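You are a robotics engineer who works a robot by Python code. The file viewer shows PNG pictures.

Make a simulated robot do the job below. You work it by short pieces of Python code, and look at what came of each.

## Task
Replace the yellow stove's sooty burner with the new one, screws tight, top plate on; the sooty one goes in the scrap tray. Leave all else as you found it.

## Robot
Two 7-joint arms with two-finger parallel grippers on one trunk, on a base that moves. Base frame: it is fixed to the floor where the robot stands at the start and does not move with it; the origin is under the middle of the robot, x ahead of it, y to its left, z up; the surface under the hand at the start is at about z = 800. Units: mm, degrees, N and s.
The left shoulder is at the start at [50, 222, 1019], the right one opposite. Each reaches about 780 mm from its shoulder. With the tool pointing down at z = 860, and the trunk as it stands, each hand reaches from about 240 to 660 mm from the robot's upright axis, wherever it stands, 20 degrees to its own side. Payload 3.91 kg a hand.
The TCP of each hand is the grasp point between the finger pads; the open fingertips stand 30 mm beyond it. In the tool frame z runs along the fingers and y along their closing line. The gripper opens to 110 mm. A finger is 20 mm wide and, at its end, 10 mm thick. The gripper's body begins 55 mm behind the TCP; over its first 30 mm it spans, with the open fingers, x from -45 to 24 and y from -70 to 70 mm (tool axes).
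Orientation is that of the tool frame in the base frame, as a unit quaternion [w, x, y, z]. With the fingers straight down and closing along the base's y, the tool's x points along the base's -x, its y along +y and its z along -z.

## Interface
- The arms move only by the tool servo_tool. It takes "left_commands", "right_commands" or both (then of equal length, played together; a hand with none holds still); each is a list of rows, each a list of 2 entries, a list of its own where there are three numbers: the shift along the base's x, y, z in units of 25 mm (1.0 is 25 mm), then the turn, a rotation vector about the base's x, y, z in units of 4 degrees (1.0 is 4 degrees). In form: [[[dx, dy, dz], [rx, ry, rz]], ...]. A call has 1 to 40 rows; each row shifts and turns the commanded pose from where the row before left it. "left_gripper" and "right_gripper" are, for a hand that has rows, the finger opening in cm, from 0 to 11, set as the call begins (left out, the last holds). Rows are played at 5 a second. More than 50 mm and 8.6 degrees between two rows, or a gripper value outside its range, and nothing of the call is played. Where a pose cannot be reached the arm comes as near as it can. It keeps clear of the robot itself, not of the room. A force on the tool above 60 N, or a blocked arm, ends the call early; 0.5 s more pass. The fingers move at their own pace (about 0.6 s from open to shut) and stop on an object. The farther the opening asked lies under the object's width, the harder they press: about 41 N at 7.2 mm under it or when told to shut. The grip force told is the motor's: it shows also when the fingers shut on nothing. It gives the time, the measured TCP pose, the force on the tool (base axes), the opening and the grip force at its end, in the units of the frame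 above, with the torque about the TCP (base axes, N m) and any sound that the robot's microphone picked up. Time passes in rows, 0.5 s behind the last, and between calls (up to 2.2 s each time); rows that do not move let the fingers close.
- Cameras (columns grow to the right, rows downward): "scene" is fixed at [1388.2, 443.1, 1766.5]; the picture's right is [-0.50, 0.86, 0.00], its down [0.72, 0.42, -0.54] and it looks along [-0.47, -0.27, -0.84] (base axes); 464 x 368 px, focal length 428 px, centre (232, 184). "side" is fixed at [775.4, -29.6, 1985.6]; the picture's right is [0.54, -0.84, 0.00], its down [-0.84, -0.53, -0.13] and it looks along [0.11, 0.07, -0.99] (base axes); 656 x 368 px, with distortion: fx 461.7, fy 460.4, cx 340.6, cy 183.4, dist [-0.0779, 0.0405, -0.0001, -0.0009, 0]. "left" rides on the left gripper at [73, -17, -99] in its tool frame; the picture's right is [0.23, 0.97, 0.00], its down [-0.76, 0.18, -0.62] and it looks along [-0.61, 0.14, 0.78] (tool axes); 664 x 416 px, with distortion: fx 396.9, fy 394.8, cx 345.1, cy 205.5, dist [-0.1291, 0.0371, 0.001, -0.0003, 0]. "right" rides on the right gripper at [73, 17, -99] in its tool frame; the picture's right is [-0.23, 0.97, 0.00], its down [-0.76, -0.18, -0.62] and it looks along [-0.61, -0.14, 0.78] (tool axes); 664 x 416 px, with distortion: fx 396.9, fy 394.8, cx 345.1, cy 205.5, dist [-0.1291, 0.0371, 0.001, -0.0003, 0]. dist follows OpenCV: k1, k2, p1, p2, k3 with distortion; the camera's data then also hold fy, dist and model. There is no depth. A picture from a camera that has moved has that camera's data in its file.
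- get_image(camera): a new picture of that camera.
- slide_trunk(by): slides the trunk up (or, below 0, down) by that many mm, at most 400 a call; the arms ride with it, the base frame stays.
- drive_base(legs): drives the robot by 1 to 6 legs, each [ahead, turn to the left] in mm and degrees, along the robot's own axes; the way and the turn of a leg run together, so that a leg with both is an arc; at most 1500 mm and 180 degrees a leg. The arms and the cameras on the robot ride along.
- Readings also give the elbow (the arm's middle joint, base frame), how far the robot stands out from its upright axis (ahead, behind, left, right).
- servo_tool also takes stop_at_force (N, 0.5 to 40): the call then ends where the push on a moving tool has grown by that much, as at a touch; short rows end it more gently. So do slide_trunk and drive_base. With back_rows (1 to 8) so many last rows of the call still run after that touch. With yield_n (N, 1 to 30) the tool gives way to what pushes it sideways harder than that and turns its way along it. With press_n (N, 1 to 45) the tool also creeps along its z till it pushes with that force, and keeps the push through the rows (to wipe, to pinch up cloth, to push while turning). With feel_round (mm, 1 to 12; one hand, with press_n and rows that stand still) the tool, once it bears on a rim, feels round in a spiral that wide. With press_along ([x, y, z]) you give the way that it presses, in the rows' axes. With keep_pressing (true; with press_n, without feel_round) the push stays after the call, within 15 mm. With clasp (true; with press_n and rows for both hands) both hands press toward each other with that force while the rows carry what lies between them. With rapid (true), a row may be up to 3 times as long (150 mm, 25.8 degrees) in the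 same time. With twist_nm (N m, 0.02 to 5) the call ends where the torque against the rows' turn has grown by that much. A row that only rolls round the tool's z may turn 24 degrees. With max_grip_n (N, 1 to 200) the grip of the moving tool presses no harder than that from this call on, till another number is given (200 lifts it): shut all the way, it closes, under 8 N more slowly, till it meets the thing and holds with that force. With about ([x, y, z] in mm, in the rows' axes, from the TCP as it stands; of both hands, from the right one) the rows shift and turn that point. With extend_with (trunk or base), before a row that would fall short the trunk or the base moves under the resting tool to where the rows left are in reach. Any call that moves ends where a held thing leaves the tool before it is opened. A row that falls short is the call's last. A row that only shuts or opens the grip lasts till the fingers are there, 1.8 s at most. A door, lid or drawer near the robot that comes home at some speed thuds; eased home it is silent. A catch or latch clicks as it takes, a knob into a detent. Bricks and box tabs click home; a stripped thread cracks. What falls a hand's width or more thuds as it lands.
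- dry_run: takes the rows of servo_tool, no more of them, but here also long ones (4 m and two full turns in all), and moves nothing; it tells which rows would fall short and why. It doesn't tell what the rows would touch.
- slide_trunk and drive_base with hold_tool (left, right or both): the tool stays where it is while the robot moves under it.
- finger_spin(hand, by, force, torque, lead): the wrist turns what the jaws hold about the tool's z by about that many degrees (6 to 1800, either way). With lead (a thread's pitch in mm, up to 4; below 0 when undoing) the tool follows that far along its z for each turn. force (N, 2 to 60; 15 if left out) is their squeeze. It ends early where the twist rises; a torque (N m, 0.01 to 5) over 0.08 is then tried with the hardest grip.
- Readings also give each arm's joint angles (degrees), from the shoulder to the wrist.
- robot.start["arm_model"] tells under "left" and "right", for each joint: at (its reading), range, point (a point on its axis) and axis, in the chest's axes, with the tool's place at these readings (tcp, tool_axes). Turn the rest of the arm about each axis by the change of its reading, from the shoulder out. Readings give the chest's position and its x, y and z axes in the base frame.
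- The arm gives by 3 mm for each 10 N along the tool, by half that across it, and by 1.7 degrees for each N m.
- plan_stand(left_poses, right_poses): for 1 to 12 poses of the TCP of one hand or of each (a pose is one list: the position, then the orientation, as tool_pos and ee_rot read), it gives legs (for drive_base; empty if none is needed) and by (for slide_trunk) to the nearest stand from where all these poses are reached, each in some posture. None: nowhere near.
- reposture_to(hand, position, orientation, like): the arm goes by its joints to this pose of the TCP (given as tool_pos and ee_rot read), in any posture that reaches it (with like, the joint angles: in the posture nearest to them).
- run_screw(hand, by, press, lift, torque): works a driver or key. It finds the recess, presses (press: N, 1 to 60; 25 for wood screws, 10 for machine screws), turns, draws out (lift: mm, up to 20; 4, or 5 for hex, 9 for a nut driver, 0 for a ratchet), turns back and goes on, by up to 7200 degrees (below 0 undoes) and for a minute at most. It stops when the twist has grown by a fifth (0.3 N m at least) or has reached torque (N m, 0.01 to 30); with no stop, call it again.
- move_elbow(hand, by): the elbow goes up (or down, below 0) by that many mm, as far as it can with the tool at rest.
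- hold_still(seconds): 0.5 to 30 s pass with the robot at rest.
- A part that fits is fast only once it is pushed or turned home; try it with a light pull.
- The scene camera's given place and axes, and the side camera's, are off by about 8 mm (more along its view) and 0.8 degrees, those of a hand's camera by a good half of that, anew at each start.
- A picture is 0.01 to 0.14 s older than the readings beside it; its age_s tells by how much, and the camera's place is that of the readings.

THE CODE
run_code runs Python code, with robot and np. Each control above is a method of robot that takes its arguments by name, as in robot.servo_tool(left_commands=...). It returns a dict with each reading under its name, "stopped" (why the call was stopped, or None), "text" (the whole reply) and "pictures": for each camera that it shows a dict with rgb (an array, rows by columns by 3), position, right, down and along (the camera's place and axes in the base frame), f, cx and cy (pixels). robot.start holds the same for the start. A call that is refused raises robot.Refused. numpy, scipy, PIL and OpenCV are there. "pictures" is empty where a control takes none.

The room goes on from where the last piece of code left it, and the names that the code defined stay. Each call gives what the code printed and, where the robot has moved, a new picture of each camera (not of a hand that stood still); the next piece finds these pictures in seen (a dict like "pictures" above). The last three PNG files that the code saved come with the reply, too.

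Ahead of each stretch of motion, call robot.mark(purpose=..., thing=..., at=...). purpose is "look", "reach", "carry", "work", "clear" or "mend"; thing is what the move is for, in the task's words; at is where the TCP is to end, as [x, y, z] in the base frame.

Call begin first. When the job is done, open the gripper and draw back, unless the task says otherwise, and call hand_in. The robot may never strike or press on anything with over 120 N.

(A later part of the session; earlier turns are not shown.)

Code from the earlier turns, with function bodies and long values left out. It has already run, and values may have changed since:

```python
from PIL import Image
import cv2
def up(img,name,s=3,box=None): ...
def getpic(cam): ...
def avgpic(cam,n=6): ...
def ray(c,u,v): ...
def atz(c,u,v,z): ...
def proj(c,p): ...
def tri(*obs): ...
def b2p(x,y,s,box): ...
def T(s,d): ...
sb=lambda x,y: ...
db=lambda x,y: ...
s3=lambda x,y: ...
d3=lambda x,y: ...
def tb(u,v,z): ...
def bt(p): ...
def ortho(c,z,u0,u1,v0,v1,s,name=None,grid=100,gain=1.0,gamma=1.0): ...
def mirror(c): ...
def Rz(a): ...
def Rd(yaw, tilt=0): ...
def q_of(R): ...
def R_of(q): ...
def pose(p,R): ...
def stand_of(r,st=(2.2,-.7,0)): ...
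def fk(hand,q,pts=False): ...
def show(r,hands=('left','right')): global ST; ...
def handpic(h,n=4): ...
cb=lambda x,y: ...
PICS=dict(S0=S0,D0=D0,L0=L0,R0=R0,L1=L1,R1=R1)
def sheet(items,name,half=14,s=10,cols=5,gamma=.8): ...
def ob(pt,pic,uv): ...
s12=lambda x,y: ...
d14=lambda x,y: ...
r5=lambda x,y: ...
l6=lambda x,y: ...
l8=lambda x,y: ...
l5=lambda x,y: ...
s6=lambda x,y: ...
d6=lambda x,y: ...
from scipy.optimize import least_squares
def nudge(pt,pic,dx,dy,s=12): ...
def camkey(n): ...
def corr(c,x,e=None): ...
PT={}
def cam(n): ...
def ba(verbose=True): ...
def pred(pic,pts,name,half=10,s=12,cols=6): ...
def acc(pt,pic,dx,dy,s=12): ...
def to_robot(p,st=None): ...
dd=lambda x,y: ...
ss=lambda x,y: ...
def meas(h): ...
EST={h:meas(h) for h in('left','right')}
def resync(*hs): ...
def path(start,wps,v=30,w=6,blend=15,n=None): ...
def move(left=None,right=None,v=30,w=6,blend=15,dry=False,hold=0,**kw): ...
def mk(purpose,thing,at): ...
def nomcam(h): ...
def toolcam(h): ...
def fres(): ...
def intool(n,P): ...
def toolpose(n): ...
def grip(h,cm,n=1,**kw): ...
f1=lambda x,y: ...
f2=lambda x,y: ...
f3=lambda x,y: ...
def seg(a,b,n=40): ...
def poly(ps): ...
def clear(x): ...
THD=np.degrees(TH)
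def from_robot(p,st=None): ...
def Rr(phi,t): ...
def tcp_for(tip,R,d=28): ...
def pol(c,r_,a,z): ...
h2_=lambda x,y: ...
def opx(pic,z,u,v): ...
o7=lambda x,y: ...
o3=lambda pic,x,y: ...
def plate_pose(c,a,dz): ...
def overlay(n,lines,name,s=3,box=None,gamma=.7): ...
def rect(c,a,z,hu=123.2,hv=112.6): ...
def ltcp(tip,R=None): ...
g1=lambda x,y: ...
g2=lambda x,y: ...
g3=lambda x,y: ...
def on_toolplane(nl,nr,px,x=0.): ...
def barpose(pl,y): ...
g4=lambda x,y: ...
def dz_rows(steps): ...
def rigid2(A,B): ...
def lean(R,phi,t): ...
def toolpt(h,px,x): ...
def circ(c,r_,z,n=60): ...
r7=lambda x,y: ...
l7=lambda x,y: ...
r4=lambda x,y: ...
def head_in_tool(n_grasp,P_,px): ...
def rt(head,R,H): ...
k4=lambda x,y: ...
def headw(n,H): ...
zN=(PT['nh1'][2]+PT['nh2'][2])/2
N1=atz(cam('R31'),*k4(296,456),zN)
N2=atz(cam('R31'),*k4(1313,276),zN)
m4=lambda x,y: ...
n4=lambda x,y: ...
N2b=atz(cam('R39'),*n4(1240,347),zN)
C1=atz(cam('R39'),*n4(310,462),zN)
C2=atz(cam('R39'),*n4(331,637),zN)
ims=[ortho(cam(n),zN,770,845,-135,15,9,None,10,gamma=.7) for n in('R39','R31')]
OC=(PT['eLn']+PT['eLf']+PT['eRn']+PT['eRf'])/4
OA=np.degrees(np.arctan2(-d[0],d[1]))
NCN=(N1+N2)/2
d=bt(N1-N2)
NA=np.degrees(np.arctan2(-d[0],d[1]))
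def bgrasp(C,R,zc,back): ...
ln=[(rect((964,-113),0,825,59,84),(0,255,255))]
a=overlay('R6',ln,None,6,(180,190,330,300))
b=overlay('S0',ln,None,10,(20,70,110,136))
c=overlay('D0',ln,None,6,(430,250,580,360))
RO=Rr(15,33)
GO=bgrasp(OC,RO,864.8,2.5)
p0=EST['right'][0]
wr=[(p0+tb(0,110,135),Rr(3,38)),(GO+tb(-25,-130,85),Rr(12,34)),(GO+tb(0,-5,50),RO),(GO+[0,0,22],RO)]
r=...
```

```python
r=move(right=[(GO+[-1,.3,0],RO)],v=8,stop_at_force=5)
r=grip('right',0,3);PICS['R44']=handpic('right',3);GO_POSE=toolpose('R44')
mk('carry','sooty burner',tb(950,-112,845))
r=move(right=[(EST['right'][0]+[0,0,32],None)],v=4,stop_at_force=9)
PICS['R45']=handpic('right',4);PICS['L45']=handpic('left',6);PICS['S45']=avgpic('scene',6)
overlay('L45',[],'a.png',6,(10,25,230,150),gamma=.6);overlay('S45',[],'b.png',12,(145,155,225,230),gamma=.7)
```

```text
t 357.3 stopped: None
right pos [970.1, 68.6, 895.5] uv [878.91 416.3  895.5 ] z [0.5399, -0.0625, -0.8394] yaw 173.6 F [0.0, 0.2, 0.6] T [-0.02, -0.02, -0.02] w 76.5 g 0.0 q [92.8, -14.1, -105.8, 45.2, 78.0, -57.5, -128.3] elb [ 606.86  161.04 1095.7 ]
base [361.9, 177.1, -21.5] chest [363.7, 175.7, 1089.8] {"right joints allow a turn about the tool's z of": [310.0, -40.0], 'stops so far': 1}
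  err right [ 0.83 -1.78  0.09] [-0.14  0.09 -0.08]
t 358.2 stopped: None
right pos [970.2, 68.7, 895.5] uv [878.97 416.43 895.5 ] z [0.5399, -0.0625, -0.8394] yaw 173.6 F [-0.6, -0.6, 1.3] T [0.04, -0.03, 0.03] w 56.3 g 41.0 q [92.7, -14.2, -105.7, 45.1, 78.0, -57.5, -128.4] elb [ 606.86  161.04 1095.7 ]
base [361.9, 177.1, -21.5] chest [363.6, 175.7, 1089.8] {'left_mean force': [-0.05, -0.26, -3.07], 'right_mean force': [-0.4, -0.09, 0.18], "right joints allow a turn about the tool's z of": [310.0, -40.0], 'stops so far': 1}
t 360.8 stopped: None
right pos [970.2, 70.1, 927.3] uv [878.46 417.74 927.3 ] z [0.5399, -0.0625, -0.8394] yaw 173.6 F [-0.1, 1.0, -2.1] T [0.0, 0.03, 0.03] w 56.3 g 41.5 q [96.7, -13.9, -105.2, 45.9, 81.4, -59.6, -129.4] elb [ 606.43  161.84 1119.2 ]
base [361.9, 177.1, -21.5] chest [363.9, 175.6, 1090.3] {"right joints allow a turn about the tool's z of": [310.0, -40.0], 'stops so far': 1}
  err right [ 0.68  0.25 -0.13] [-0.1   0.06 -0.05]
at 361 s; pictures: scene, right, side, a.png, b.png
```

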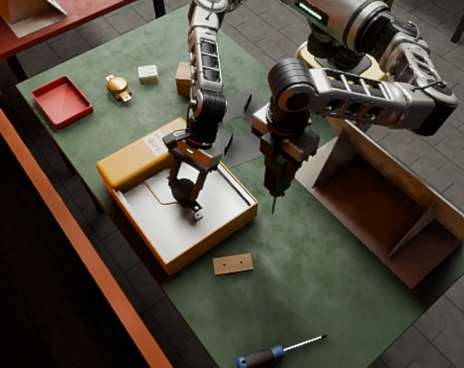

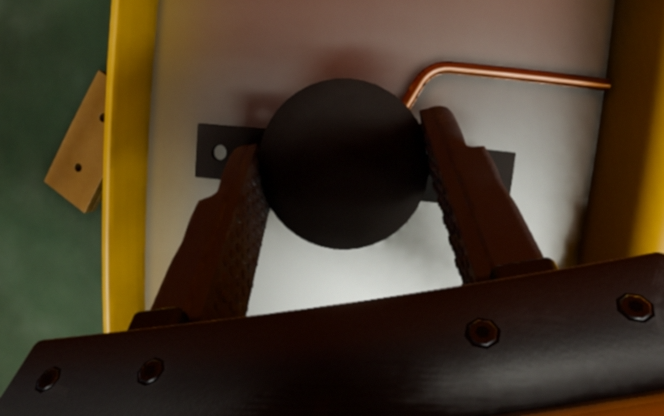

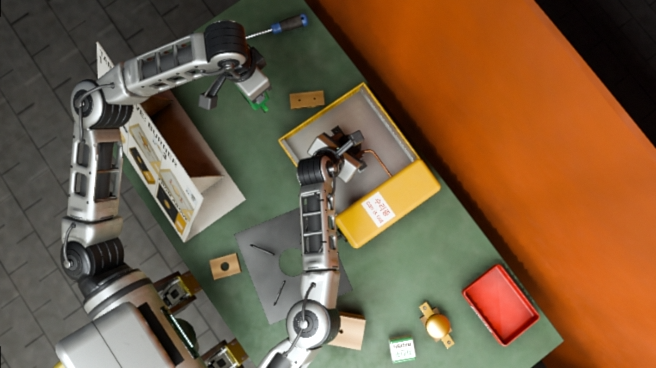

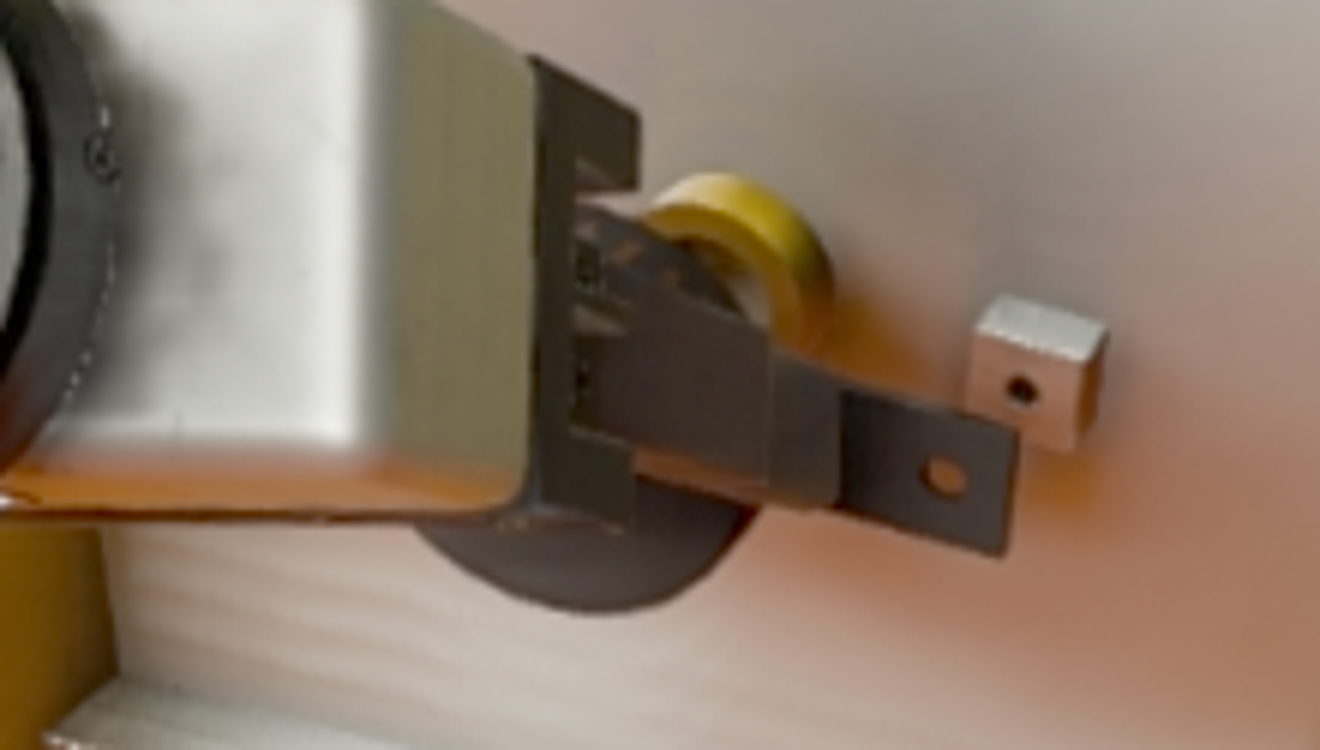

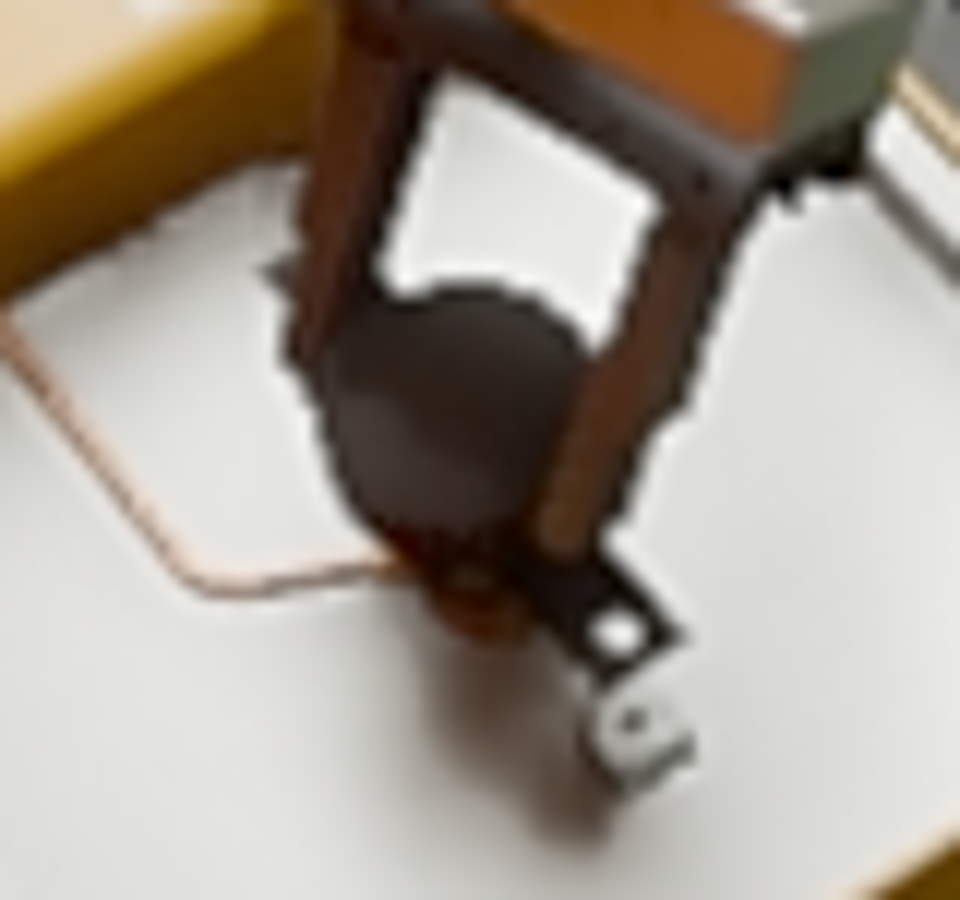

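```python
BO=GO_POSE[1].T@(OC-GO_POSE[0])
RT=Rz(-12)@RO
p0=EST['right'][0];tr=rt(tb(958,-112,836),RT,BO)
wr=[(p0+tb(0,-10,48),None),(rt(tb(900,110,945),RT,BO),Rz(-8)@RO),(tr+tb(-3,10,50),RT),(tr,RT)]
r=move(right=wr+[(tr-[0,0,28],RT)],dry=True)
if 'every row' in r['text']:
    mk('carry','sooty burner',tr-[0,0,20])
    r=move(right=wr,v=34)
    r=move(right=[(EST['right'][0]-[0,0,32],None)],v=4,stop_at_force=3)
    PICS['R46']=handpic('right',3);PICS['L46']=handpic('left',8);PICS['S46']=avgpic('scene',8);PICS['D46']=avgpic('side',8)
    print('ear z',headw('R46',BO))
    overlay('L46',[],'a.png',7,(35,25,225,120),gamma=.7);overlay('S46',[],'b.png',14,(155,170,215,230),gamma=1.2);overlay('D46',[],'c.png',14,(320,120,385,185),gamma=1)
```

```text
dry 24 right hand would fall short: row 21, 22 (row 21: joint 7 at its end (1 is at the shoulder); short by 22.0 mm and 0.0 degrees; another posture of the arm reaches the last pose; with extend_with the robot looks for a place from which the rows are in reach)
at 361 s; pictures: scene, side
```

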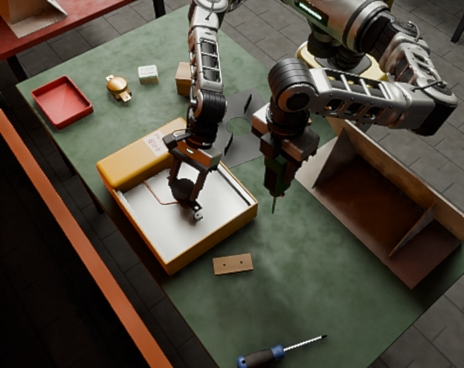

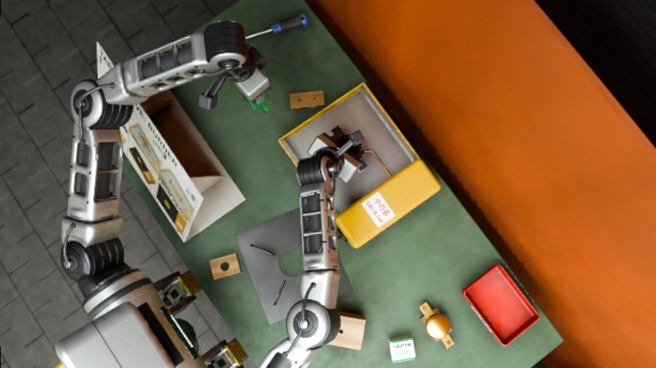

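```python
RT=Rz(-28)@RO
tr=rt(tb(957,-110,836),RT,BO)
wr=[(p0+tb(0,-10,48),None),(rt(tb(895,110,945),RT,BO),Rz(-20)@RO),(tr+tb(-3,10,50),RT),(tr,RT)]
r=move(right=wr+[(tr-[0,0,28],RT)],dry=True)
if 'every row' in r['text']:
    mk('carry','sooty burner',tr-[0,0,20])
    r=move(right=wr,v=34)
    r=move(right=[(EST['right'][0]-[0,0,32],None)],v=4,stop_at_force=3)
    PICS['R46']=handpic('right',3);PICS['L46']=handpic('left',8);PICS['S46']=avgpic('scene',8);PICS['D46']=avgpic('side',8)
    print('ear z',headw('R46',BO))
    overlay('L46',[],'a.png',7,(35,25,225,120),gamma=.7);overlay('S46',[],'b.png',14,(155,170,215,230),gamma=1.2);overlay('D46',[],'c.png',14,(320,120,385,185),gamma=1)
```

```text
dry 24 every row is in reach
t 365.4 stopped: None
right pos [842.3, -444.4, 869.5] uv [ 946.19 -108.08  869.5 ] z [0.4517, -0.3056, -0.8382] yaw 145.8 F [0.6, -0.3, -1.2] T [0.05, 0.02, -0.01] w 56.3 g 41.2 q [90.8, 39.3, -107.8, 49.2, 86.6, -47.2, -151.7] elb [ 562.29 -104.27 1090.8 ]
base [361.9, 177.1, -21.5] chest [363.8, 175.6, 1090.2] {"right joints allow a turn about the tool's z of": [320.0, -20.0], 'stops so far': 1}
  err right [ 0.05 -0.47  0.76] [ 0.03 -0.09  0.1 ]
t 367.5 stopped: stopped in row 8 (right hand): the force on the tool changed by as much as was asked; the commanded pose now lies on the row's line, as far along as the tool got
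right pos [842.6, -445.1, 851.2] uv [ 946.73 -108.62  851.2 ] z [0.4507, -0.3078, -0.8379] yaw 145.7 F [0.2, 0.1, 0.3] T [-0.02, 0.03, 0.02] w 56.3 g 41.1 q [88.4, 38.6, -107.2, 47.8, 86.1, -45.4, -151.8] elb [ 565.22 -100.23 1077.8 ]
base [361.9, 177.1, -21.5] chest [363.7, 175.7, 1090.1] {"right joints allow a turn about the tool's z of": [320.0, -20.0], 'stops so far': 1, 'stopped in row 8 (right hand)': "the force on the tool changed by as much as was asked; the commanded pose now lies on the row's line, as far along as the tool got"}
  err right [ 0.33 -1.03 14.23] [-0.05 -0.04 -0.07]
ear z [ 851.6  -450.39  818.01]
at 367 s; pictures: scene, right, side, a.png, b.png, c.png
```

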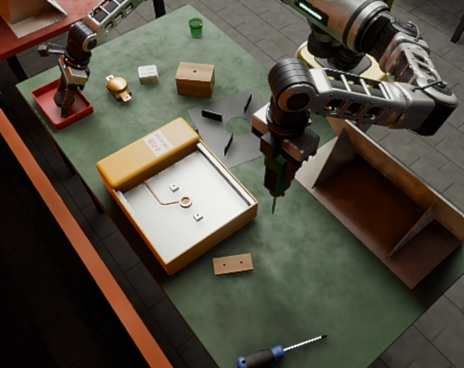

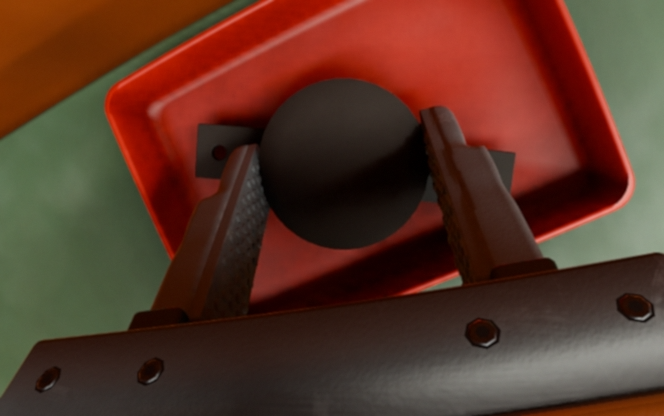

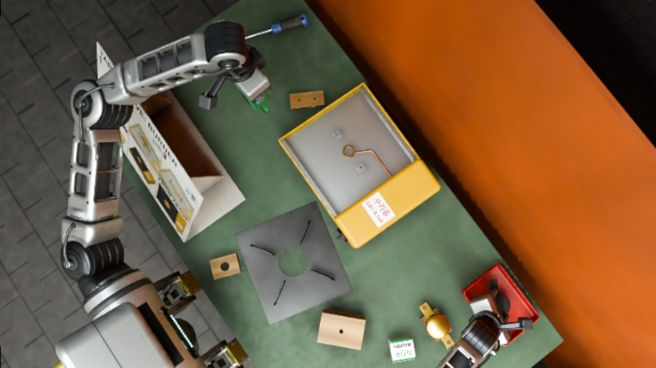

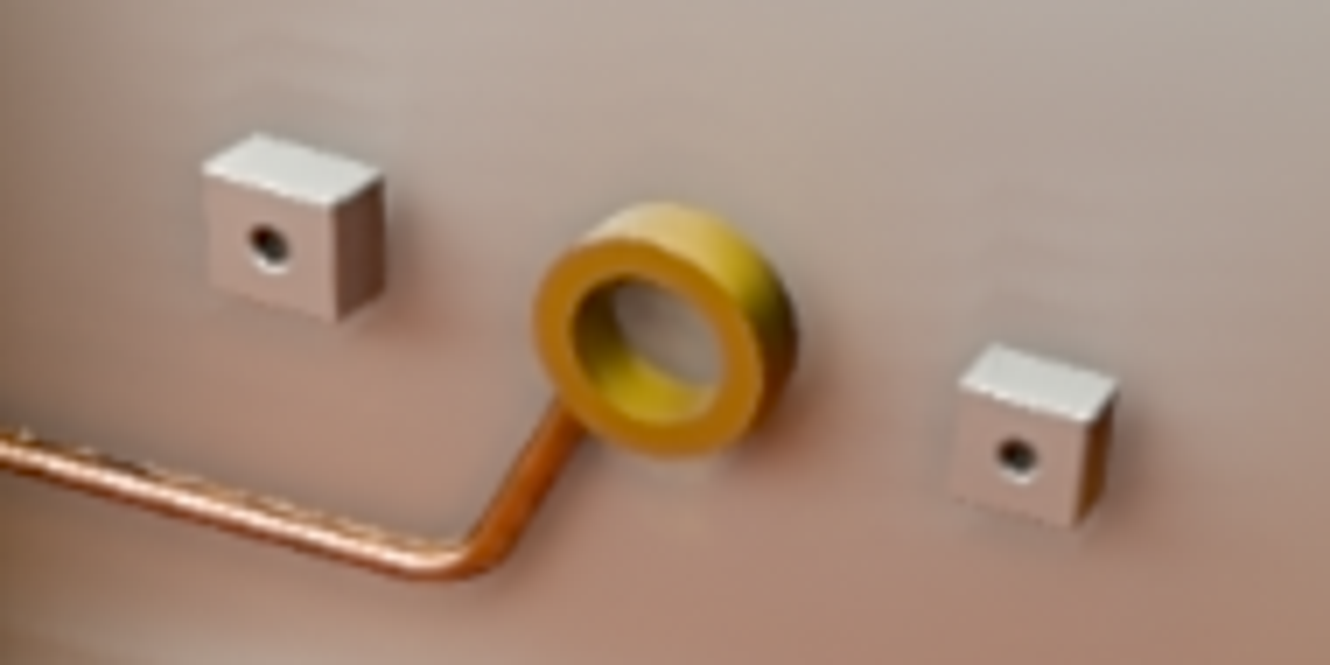

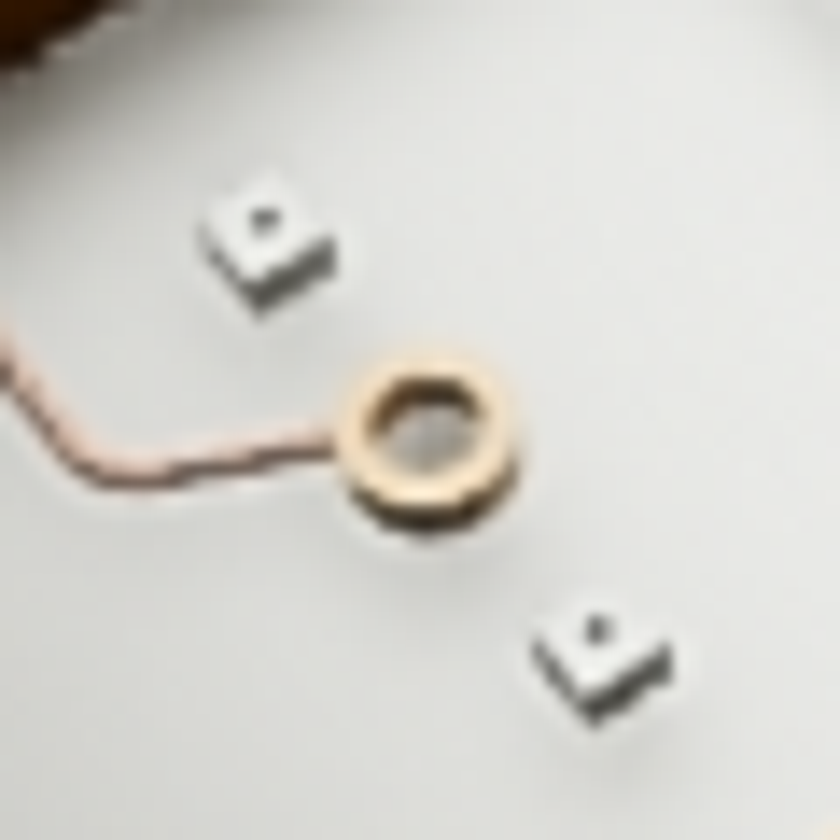

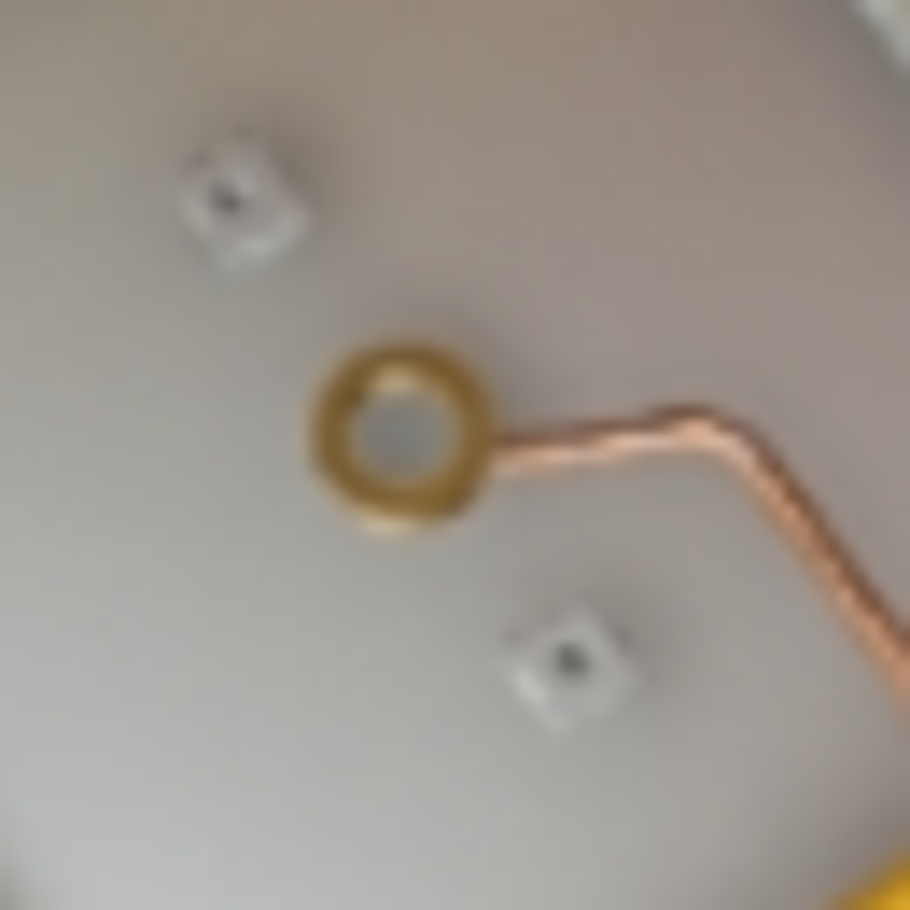

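```python
RNW=Rr(15+NA-OA,33);GN=bgrasp(NCN,RNW,zN+2.8,2.5)
p0=EST['right'][0]
wr=[(p0+tb(-4,0,50),None),(GN+tb(15,-5,62),RNW),(GN+[0,0,26],RNW)]
r=move(right=wr+[(GN,RNW)],dry=True)
if 'every row' in r['text']:
    mk('clear','sooty burner',p0+[0,0,50])
    r=grip('right',7.0,2)
    mk('reach','new burner',GN)
    r=move(right=wr,v=26,blend=10)
    PICS['R47']=handpic('right',6)
    overlay('R47',[([P_],(0,255,255)) for P_ in(N1,N2,C1,C2)]+[(circ(bt(NCN),29,zN+16),(0,255,255))],'a.png',3,(130,40,580,280),gamma=.7)
    print(toolpose('R47')[0]-GN,EST['right'][0]-GN)
    ims=[ortho(cam(n),zN,785,825,-135,15,9,None,10,gamma=.7) for n in('R34','R42','R47')];Image.fromarray(np.vstack(ims)).save('b.png')
```

```text
dry 11 every row is in reach
t 368.6 stopped: None
right pos [842.8, -445.0, 851.1] uv [ 946.88 -108.45  851.1 ] z [0.4517, -0.3056, -0.8382] yaw 145.8 F [0.1, -0.5, -0.3] T [0.02, 0.0, -0.04] w 70.5 g 0.1 q [88.3, 38.6, -107.2, 47.7, 86.1, -45.4, -151.8] elb [ 565.22 -100.23 1077.8 ]
base [361.9, 177.1, -21.5] chest [363.7, 175.7, 1090.1] {'left_mean force': [-0.06, 0.24, -3.27], 'right_mean force': [0.04, -0.05, 0.3], "right joints allow a turn about the tool's z of": [320.0, -20.0], 'stops so far': 1}
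t 371.2 stopped: None
right pos [717.8, -343.0, 876.0] uv [793.36 -58.83 876.  ] z [0.5395, -0.0676, -0.8393] yaw 172.6 F [0.1, 0.1, -0.4] T [0.02, 0.01, 0.0] w 70.5 g 0.1 q [96.7, 70.6, -108.4, 100.4, 78.8, -46.2, -159.4] elb [ 437.98 -203.61 1097.2 ]
base [361.9, 177.1, -21.5] chest [363.7, 175.7, 1089.6] {"right joints allow a turn about the tool's z of": [330.0, -10.0], 'stops so far': 1}
  err right [-1.35  1.78 -0.51] [0.15 0.04 0.09]
[-1.07  2.44 25.72] [-0.4   0.54 25.85]
at 371 s; pictures: scene, right, side, a.png, b.png
```

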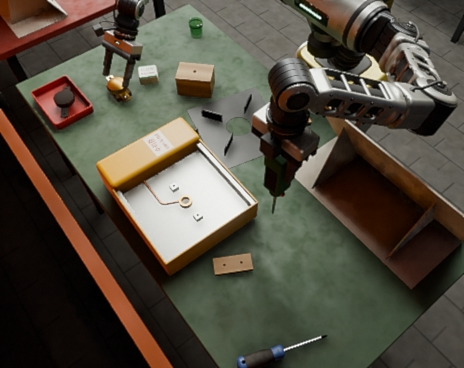

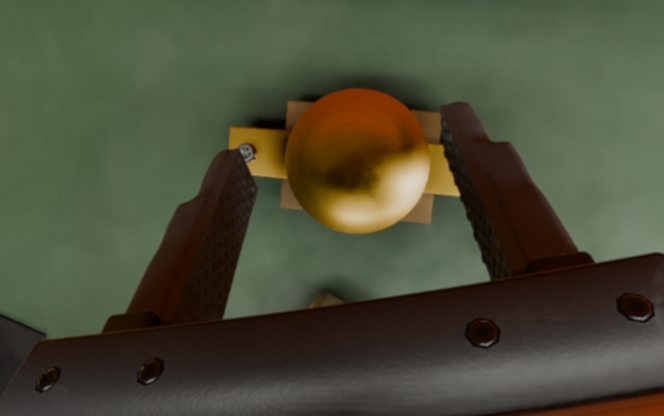

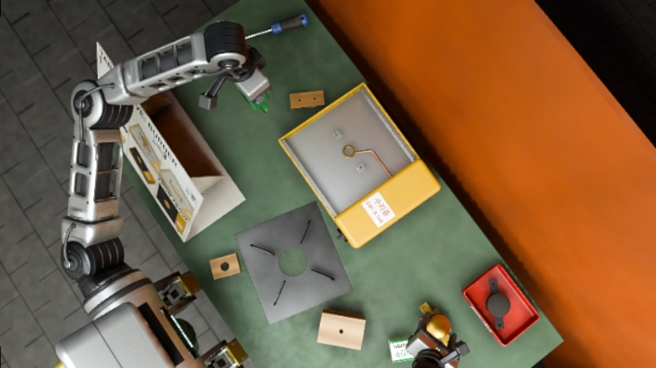

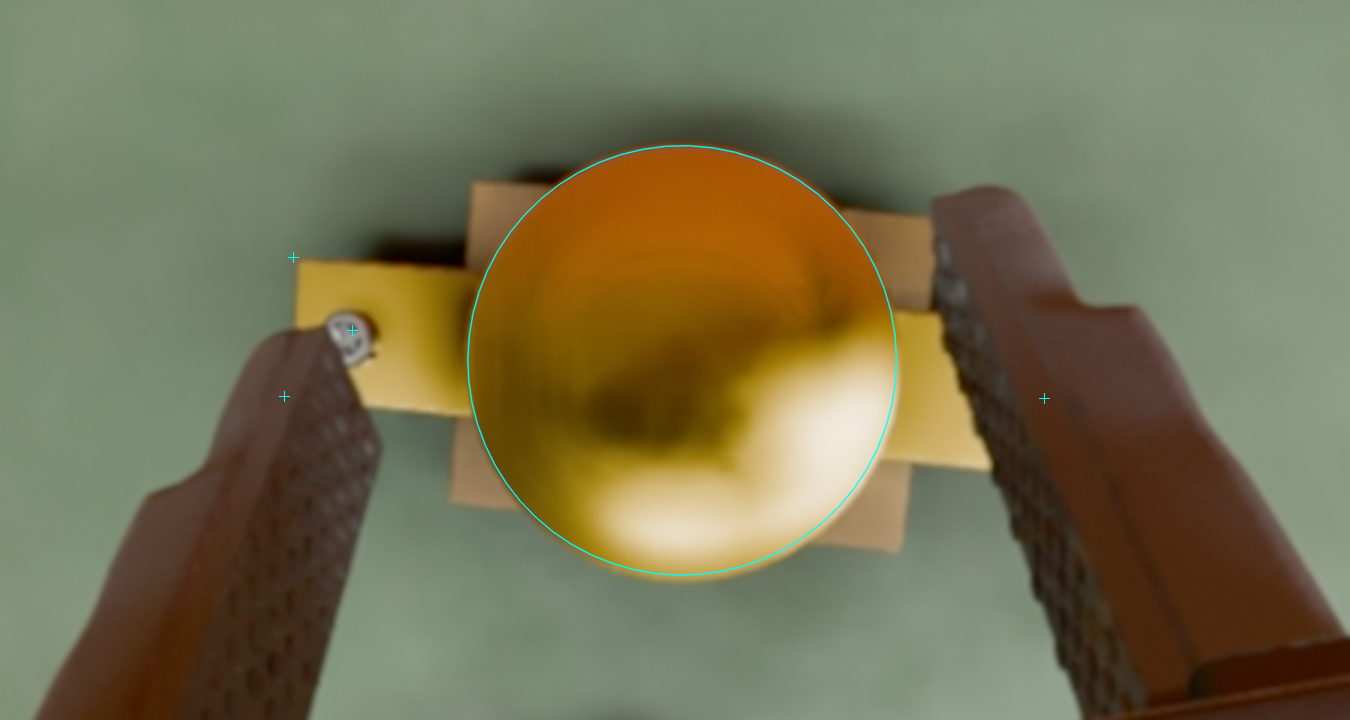

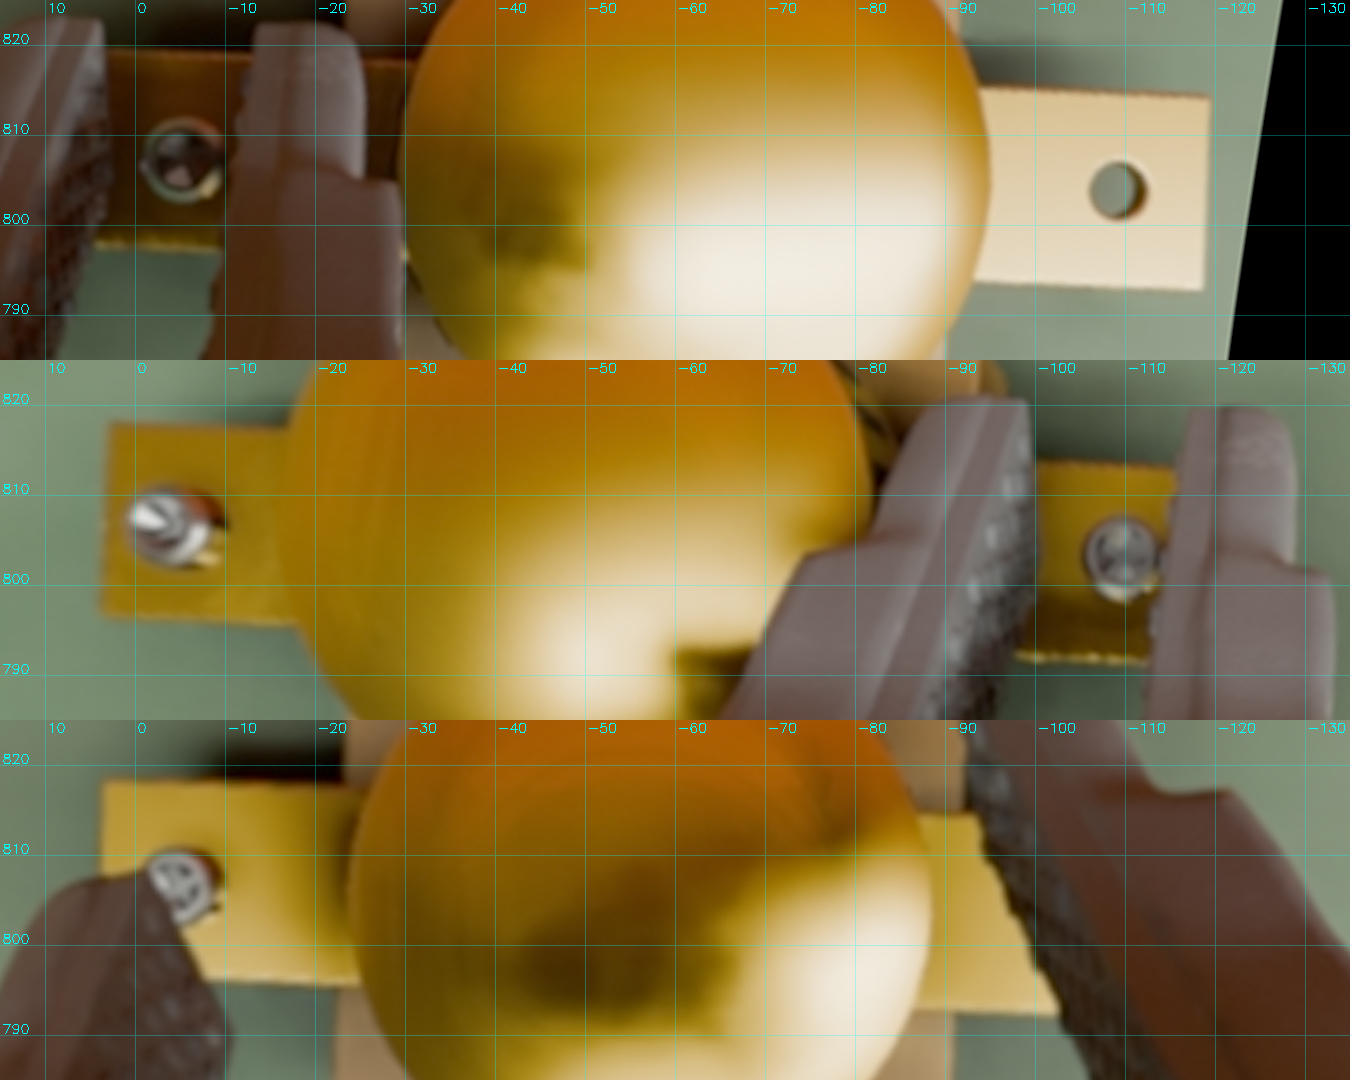

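```python
d=np.array([.5,-2.6,-25.7])
r=move(right=[(EST['right'][0]+d*[1,1,.3],None),(EST['right'][0]+d,None)],v=8,blend=2,stop_at_force=4)
r=grip('right',0,3);PICS['R48']=handpic('right',3);GN_POSE=toolpose('R48')
mk('carry','new burner',GO)
r=move(right=[(EST['right'][0]+[0,0,30],None)],v=5,stop_at_force=6)
PICS['R49']=handpic('right',8);PICS['S49']=avgpic('scene',6)
Image.fromarray(np.vstack([overlay(n,[],None,3.5,(170,70,550,260),gamma=.6) for n in('R45','R49')])).save('a.png');overlay('S49',[],'b.png',14,(95,55,165,115),gamma=.8)
```

```text
t 372.9 stopped: None
right pos [718.1, -346.5, 850.1] uv [794.91 -61.98 850.1 ] z [0.5394, -0.0695, -0.8392] yaw 172.6 F [0.2, 0.4, 1.3] T [-0.01, 0.0, 0.04] w 70.4 g 0.2 q [93.2, 69.6, -109.2, 98.4, 77.1, -42.2, -159.2] elb [ 441.14 -200.98 1089.7 ]
base [361.9, 177.1, -21.5] chest [363.7, 175.8, 1089.6] {"right joints allow a turn about the tool's z of": [330.0, -10.0], 'stops so far': 1}
  err right [-1.14  0.35 -0.56] [-0.    0.04  0.03]
t 373.8 stopped: None
right pos [718.2, -346.5, 850.3] uv [795.01 -61.94 850.3 ] z [0.5395, -0.0676, -0.8393] yaw 172.6 F [0.0, -0.4, 0.9] T [0.0, -0.07, -0.02] w 56.4 g 40.9 q [93.2, 69.6, -109.2, 98.4, 77.1, -42.2, -159.1] elb [ 441.14 -200.98 1089.7 ]
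base [361.9, 177.1, -21.5] chest [363.7, 175.7, 1089.5] {'left_mean force': [0.12, 0.07, -3.3], 'right_mean force': [-0.24, -0.29, 0.59], "right joints allow a turn about the tool's z of": [330.0, -10.0], 'stops so far': 1}
t 375.9 stopped: None
right pos [717.0, -346.8, 881.3] uv [794.   -62.66 881.3 ] z [0.5395, -0.0676, -0.8393] yaw 172.6 F [0.7, 0.2, -1.1] T [0.01, 0.03, 0.01] w 56.4 g 41.4 q [98.5, 70.5, -109.9, 99.9, 80.0, -46.1, -160.3] elb [ 437.95 -204.91 1102.1 ]
base [361.9, 177.1, -21.5] chest [363.8, 175.6, 1090.1] {"right joints allow a turn about the tool's z of": [330.0, -10.0], 'stops so far': 1}
  err right [-1.9  -0.06  0.81] [0.11 0.02 0.06]
at 376 s; pictures: scene, right, side, a.png, b.png
```

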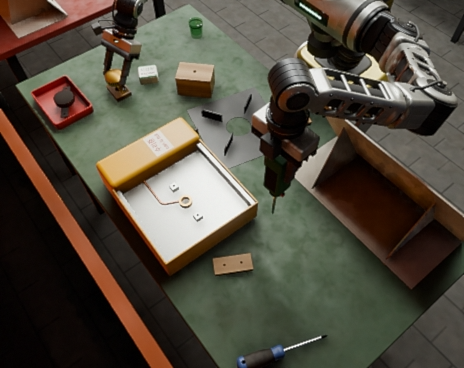

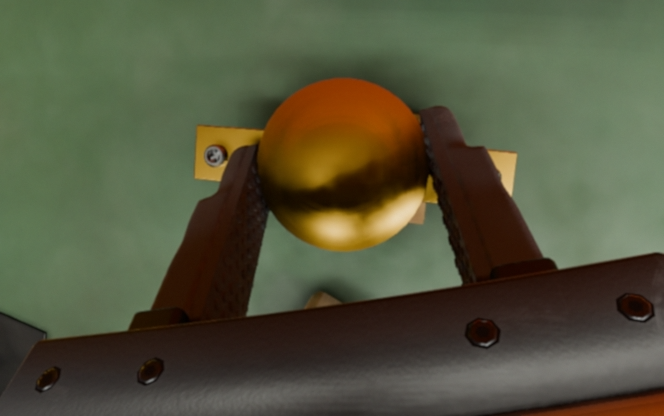

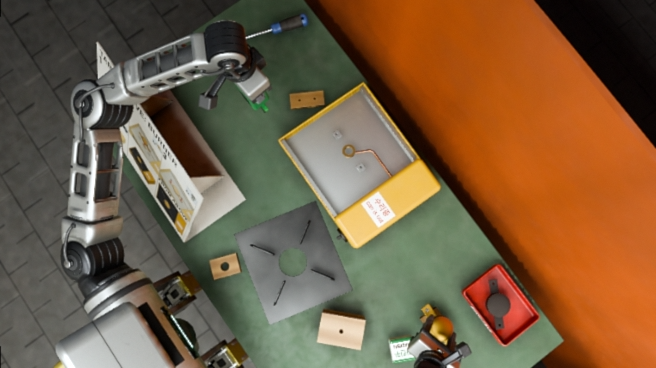

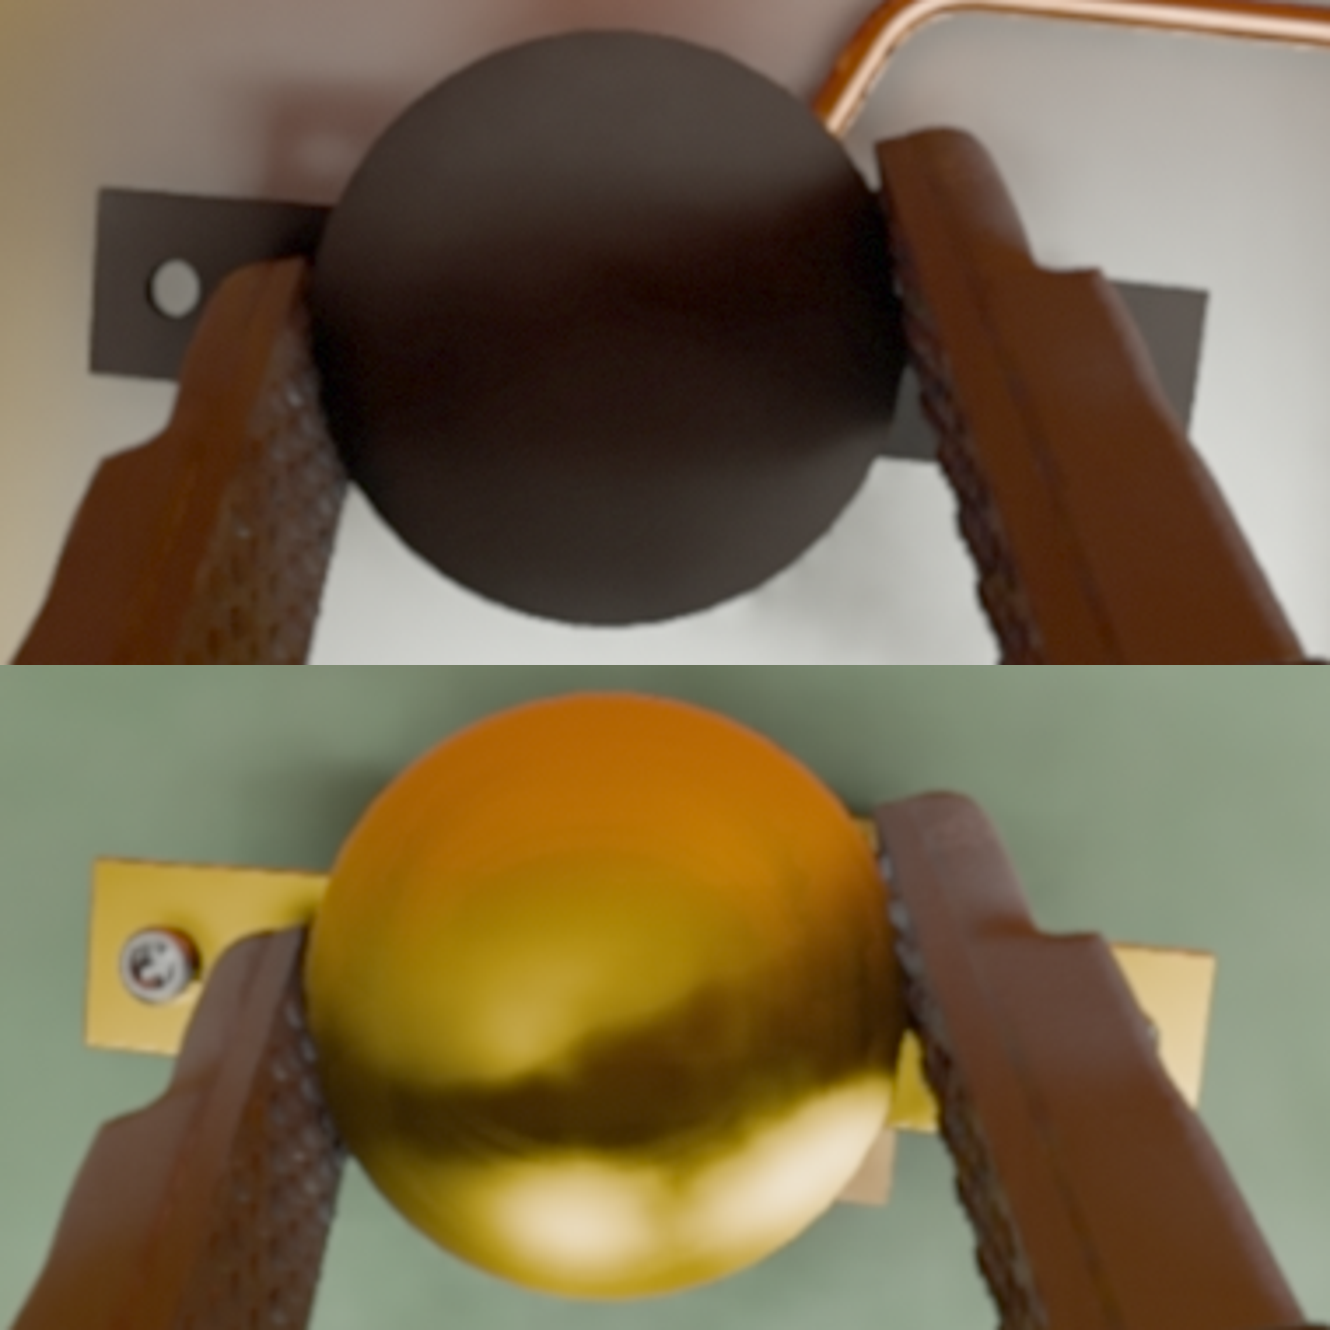

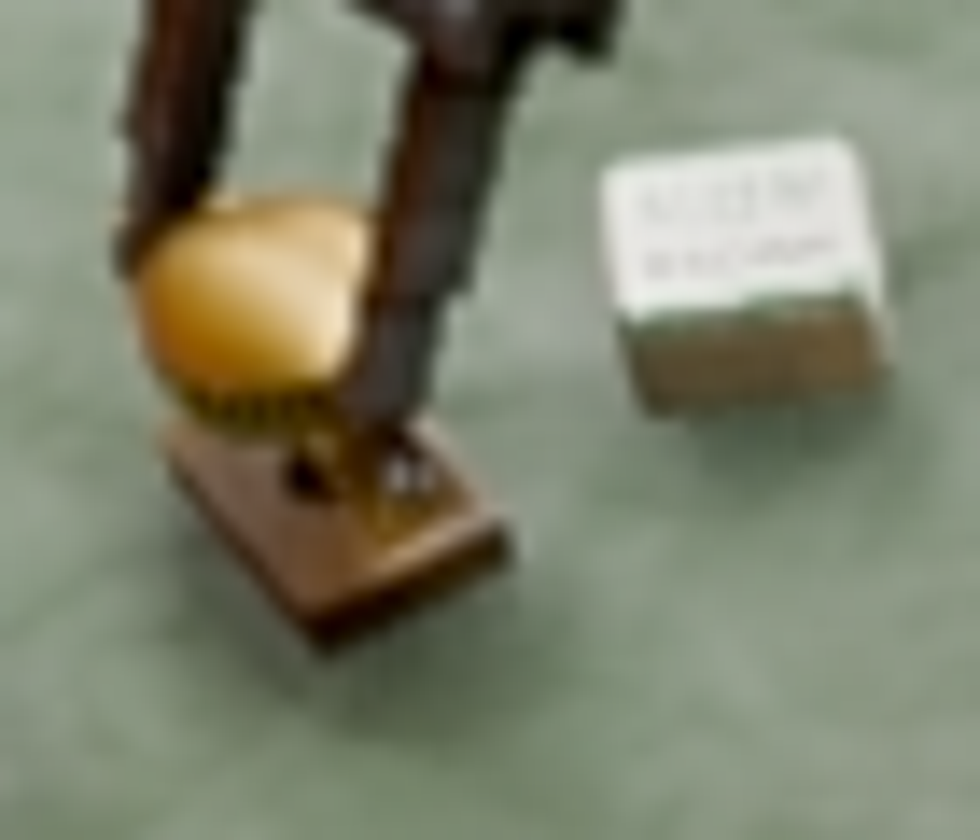

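```python
l7b=lambda x,y:b2p(x,y,7,(35,25))
cL=cam('L26')
print('drift of left view',cv2.phaseCorrelate(PICS['L26']['rgb'][100:215,10:230].mean(2).astype(np.float32),PICS['L46']['rgb'][100:215,10:230].mean(2).astype(np.float32)))
PR_=atz(cL,*l7b(270,248),860.7);PL_=atz(cL,*l7b(1018,456),860.7);print('posts',bt(PL_),bt(PR_),np.linalg.norm(PL_-PR_))
print('old holes',bt(atz(cL,*l7b(1008,461),862.3)),bt(atz(cL,*l7b(258,250),862.3)))
print('socket',[bt(atz(cL,*l7b(648,348),z)) for z in (858,860.7)])
PCN=(PL_+PR_)/2;d=bt(PL_-PR_);PA=np.degrees(np.arctan2(-d[0],d[1]));print(bt(PCN),PA)
q35=lambda x,y:b2p(x,y%665,3.5,(170,70))
def fit_burner(pxs,Rt):
    model=np.array([(10.75,61.7,0),(-10.75,61.7,0),(10.75,-61.7,0)])
    def f(x): return (proj(toolcam('right'),(Rt.T@Rz(THD+x[3])@model.T).T+x[:3])-np.array(pxs)).ravel()
    s=least_squares(f,[0,0,30,0]);return s.x,s.fun.round(1)
xo,e=fit_burner([q35(99,187),q35(89,372),q35(1209,291)],RO);print(xo,e,BO)
xn,e=fit_burner([q35(94,857),q35(84,1046),q35(1216,954)],RO);print(xn,e)
BN=xn[:3]
RI=Rz(PA-xn[3]-.4)@RO
SEAT=rt([PCN[0],PCN[1],862.3],RI,BN)+tb(.3,0,0)
p0=EST['right'][0]
wr=[(p0+tb(0,10,85),None),(p0+tb(25,180,100),None),(SEAT+tb(-5,-40,82),RI),(SEAT+[0,0,50],RI),(SEAT+[0,0,19],RI)]
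r=move(right=wr+[(SEAT,RI)],dry=True,v=26)
if 'every row' in r['text']:
    r=move(right=wr,v=26,blend=20)
    PICS['R50']=handpic('right',8);PICS['L50']=handpic('left',8);PICS['S50']=avgpic('scene',6)
    overlay('L50',[],'a.png',8,(90,35,230,135),gamma=.6)
    ims=[ortho(cam(n),851,880,945,290,490,7,None,10,gamma=.6) for n in('R43','R44','R50')];Image.fromarray(np.vstack(ims)).save('b.png')
    print(bt(headw('R50',BN)),bt(headw('R44',xo[:3])))
```

```text
drift of left view ((0.43495322290665683, 0.30309106311989353), 0.9383130032574689)
posts [890.12 472.34 860.7 ] [887.96 369.18 860.7 ] 103.18711233749988
old holes [890.43 471.52 862.3 ] [887.88 368.42 862.3 ]
socket [array([889.78, 419.91, 858.  ]), array([888.4 , 421.09, 860.7 ])]
[889.04 420.76 860.7 ] -1.2030184036205123
[-9.15 -0.06 34.42 -1.54] [ 0.1  0.  -0.1  0.   0.  -0. ] [-8.38 -0.19 33.6 ]
[-8.54  0.15 32.79 -1.07] [-0.1  0.3  0.1 -0.3  0.   0. ]
dry 27 every row is in reach
t 381.5 stopped: None
right pos [972.2, 71.2, 915.3] uv [879.93 419.49 915.3 ] z [0.5417, -0.0644, -0.8381] yaw 173.3 F [1.2, 0.2, -2.0] T [-0.01, 0.0, 0.03] w 56.4 g 40.8 q [93.7, -14.5, -102.5, 44.2, 76.9, -60.2, -129.4] elb [ 605.57  160.76 1103.3 ]
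base [361.9, 177.1, -21.5] chest [363.9, 175.7, 1090.2] {"right joints allow a turn about the tool's z of": [310.0, -40.0], 'stops so far': 1}
  err right [1.37 0.82 1.85] [-0.05 -0.05  0.12]
[889.99 422.77 883.39] [888.46 420.27 861.16]
at 381 s; pictures: scene, right, side, a.png, b.png
```

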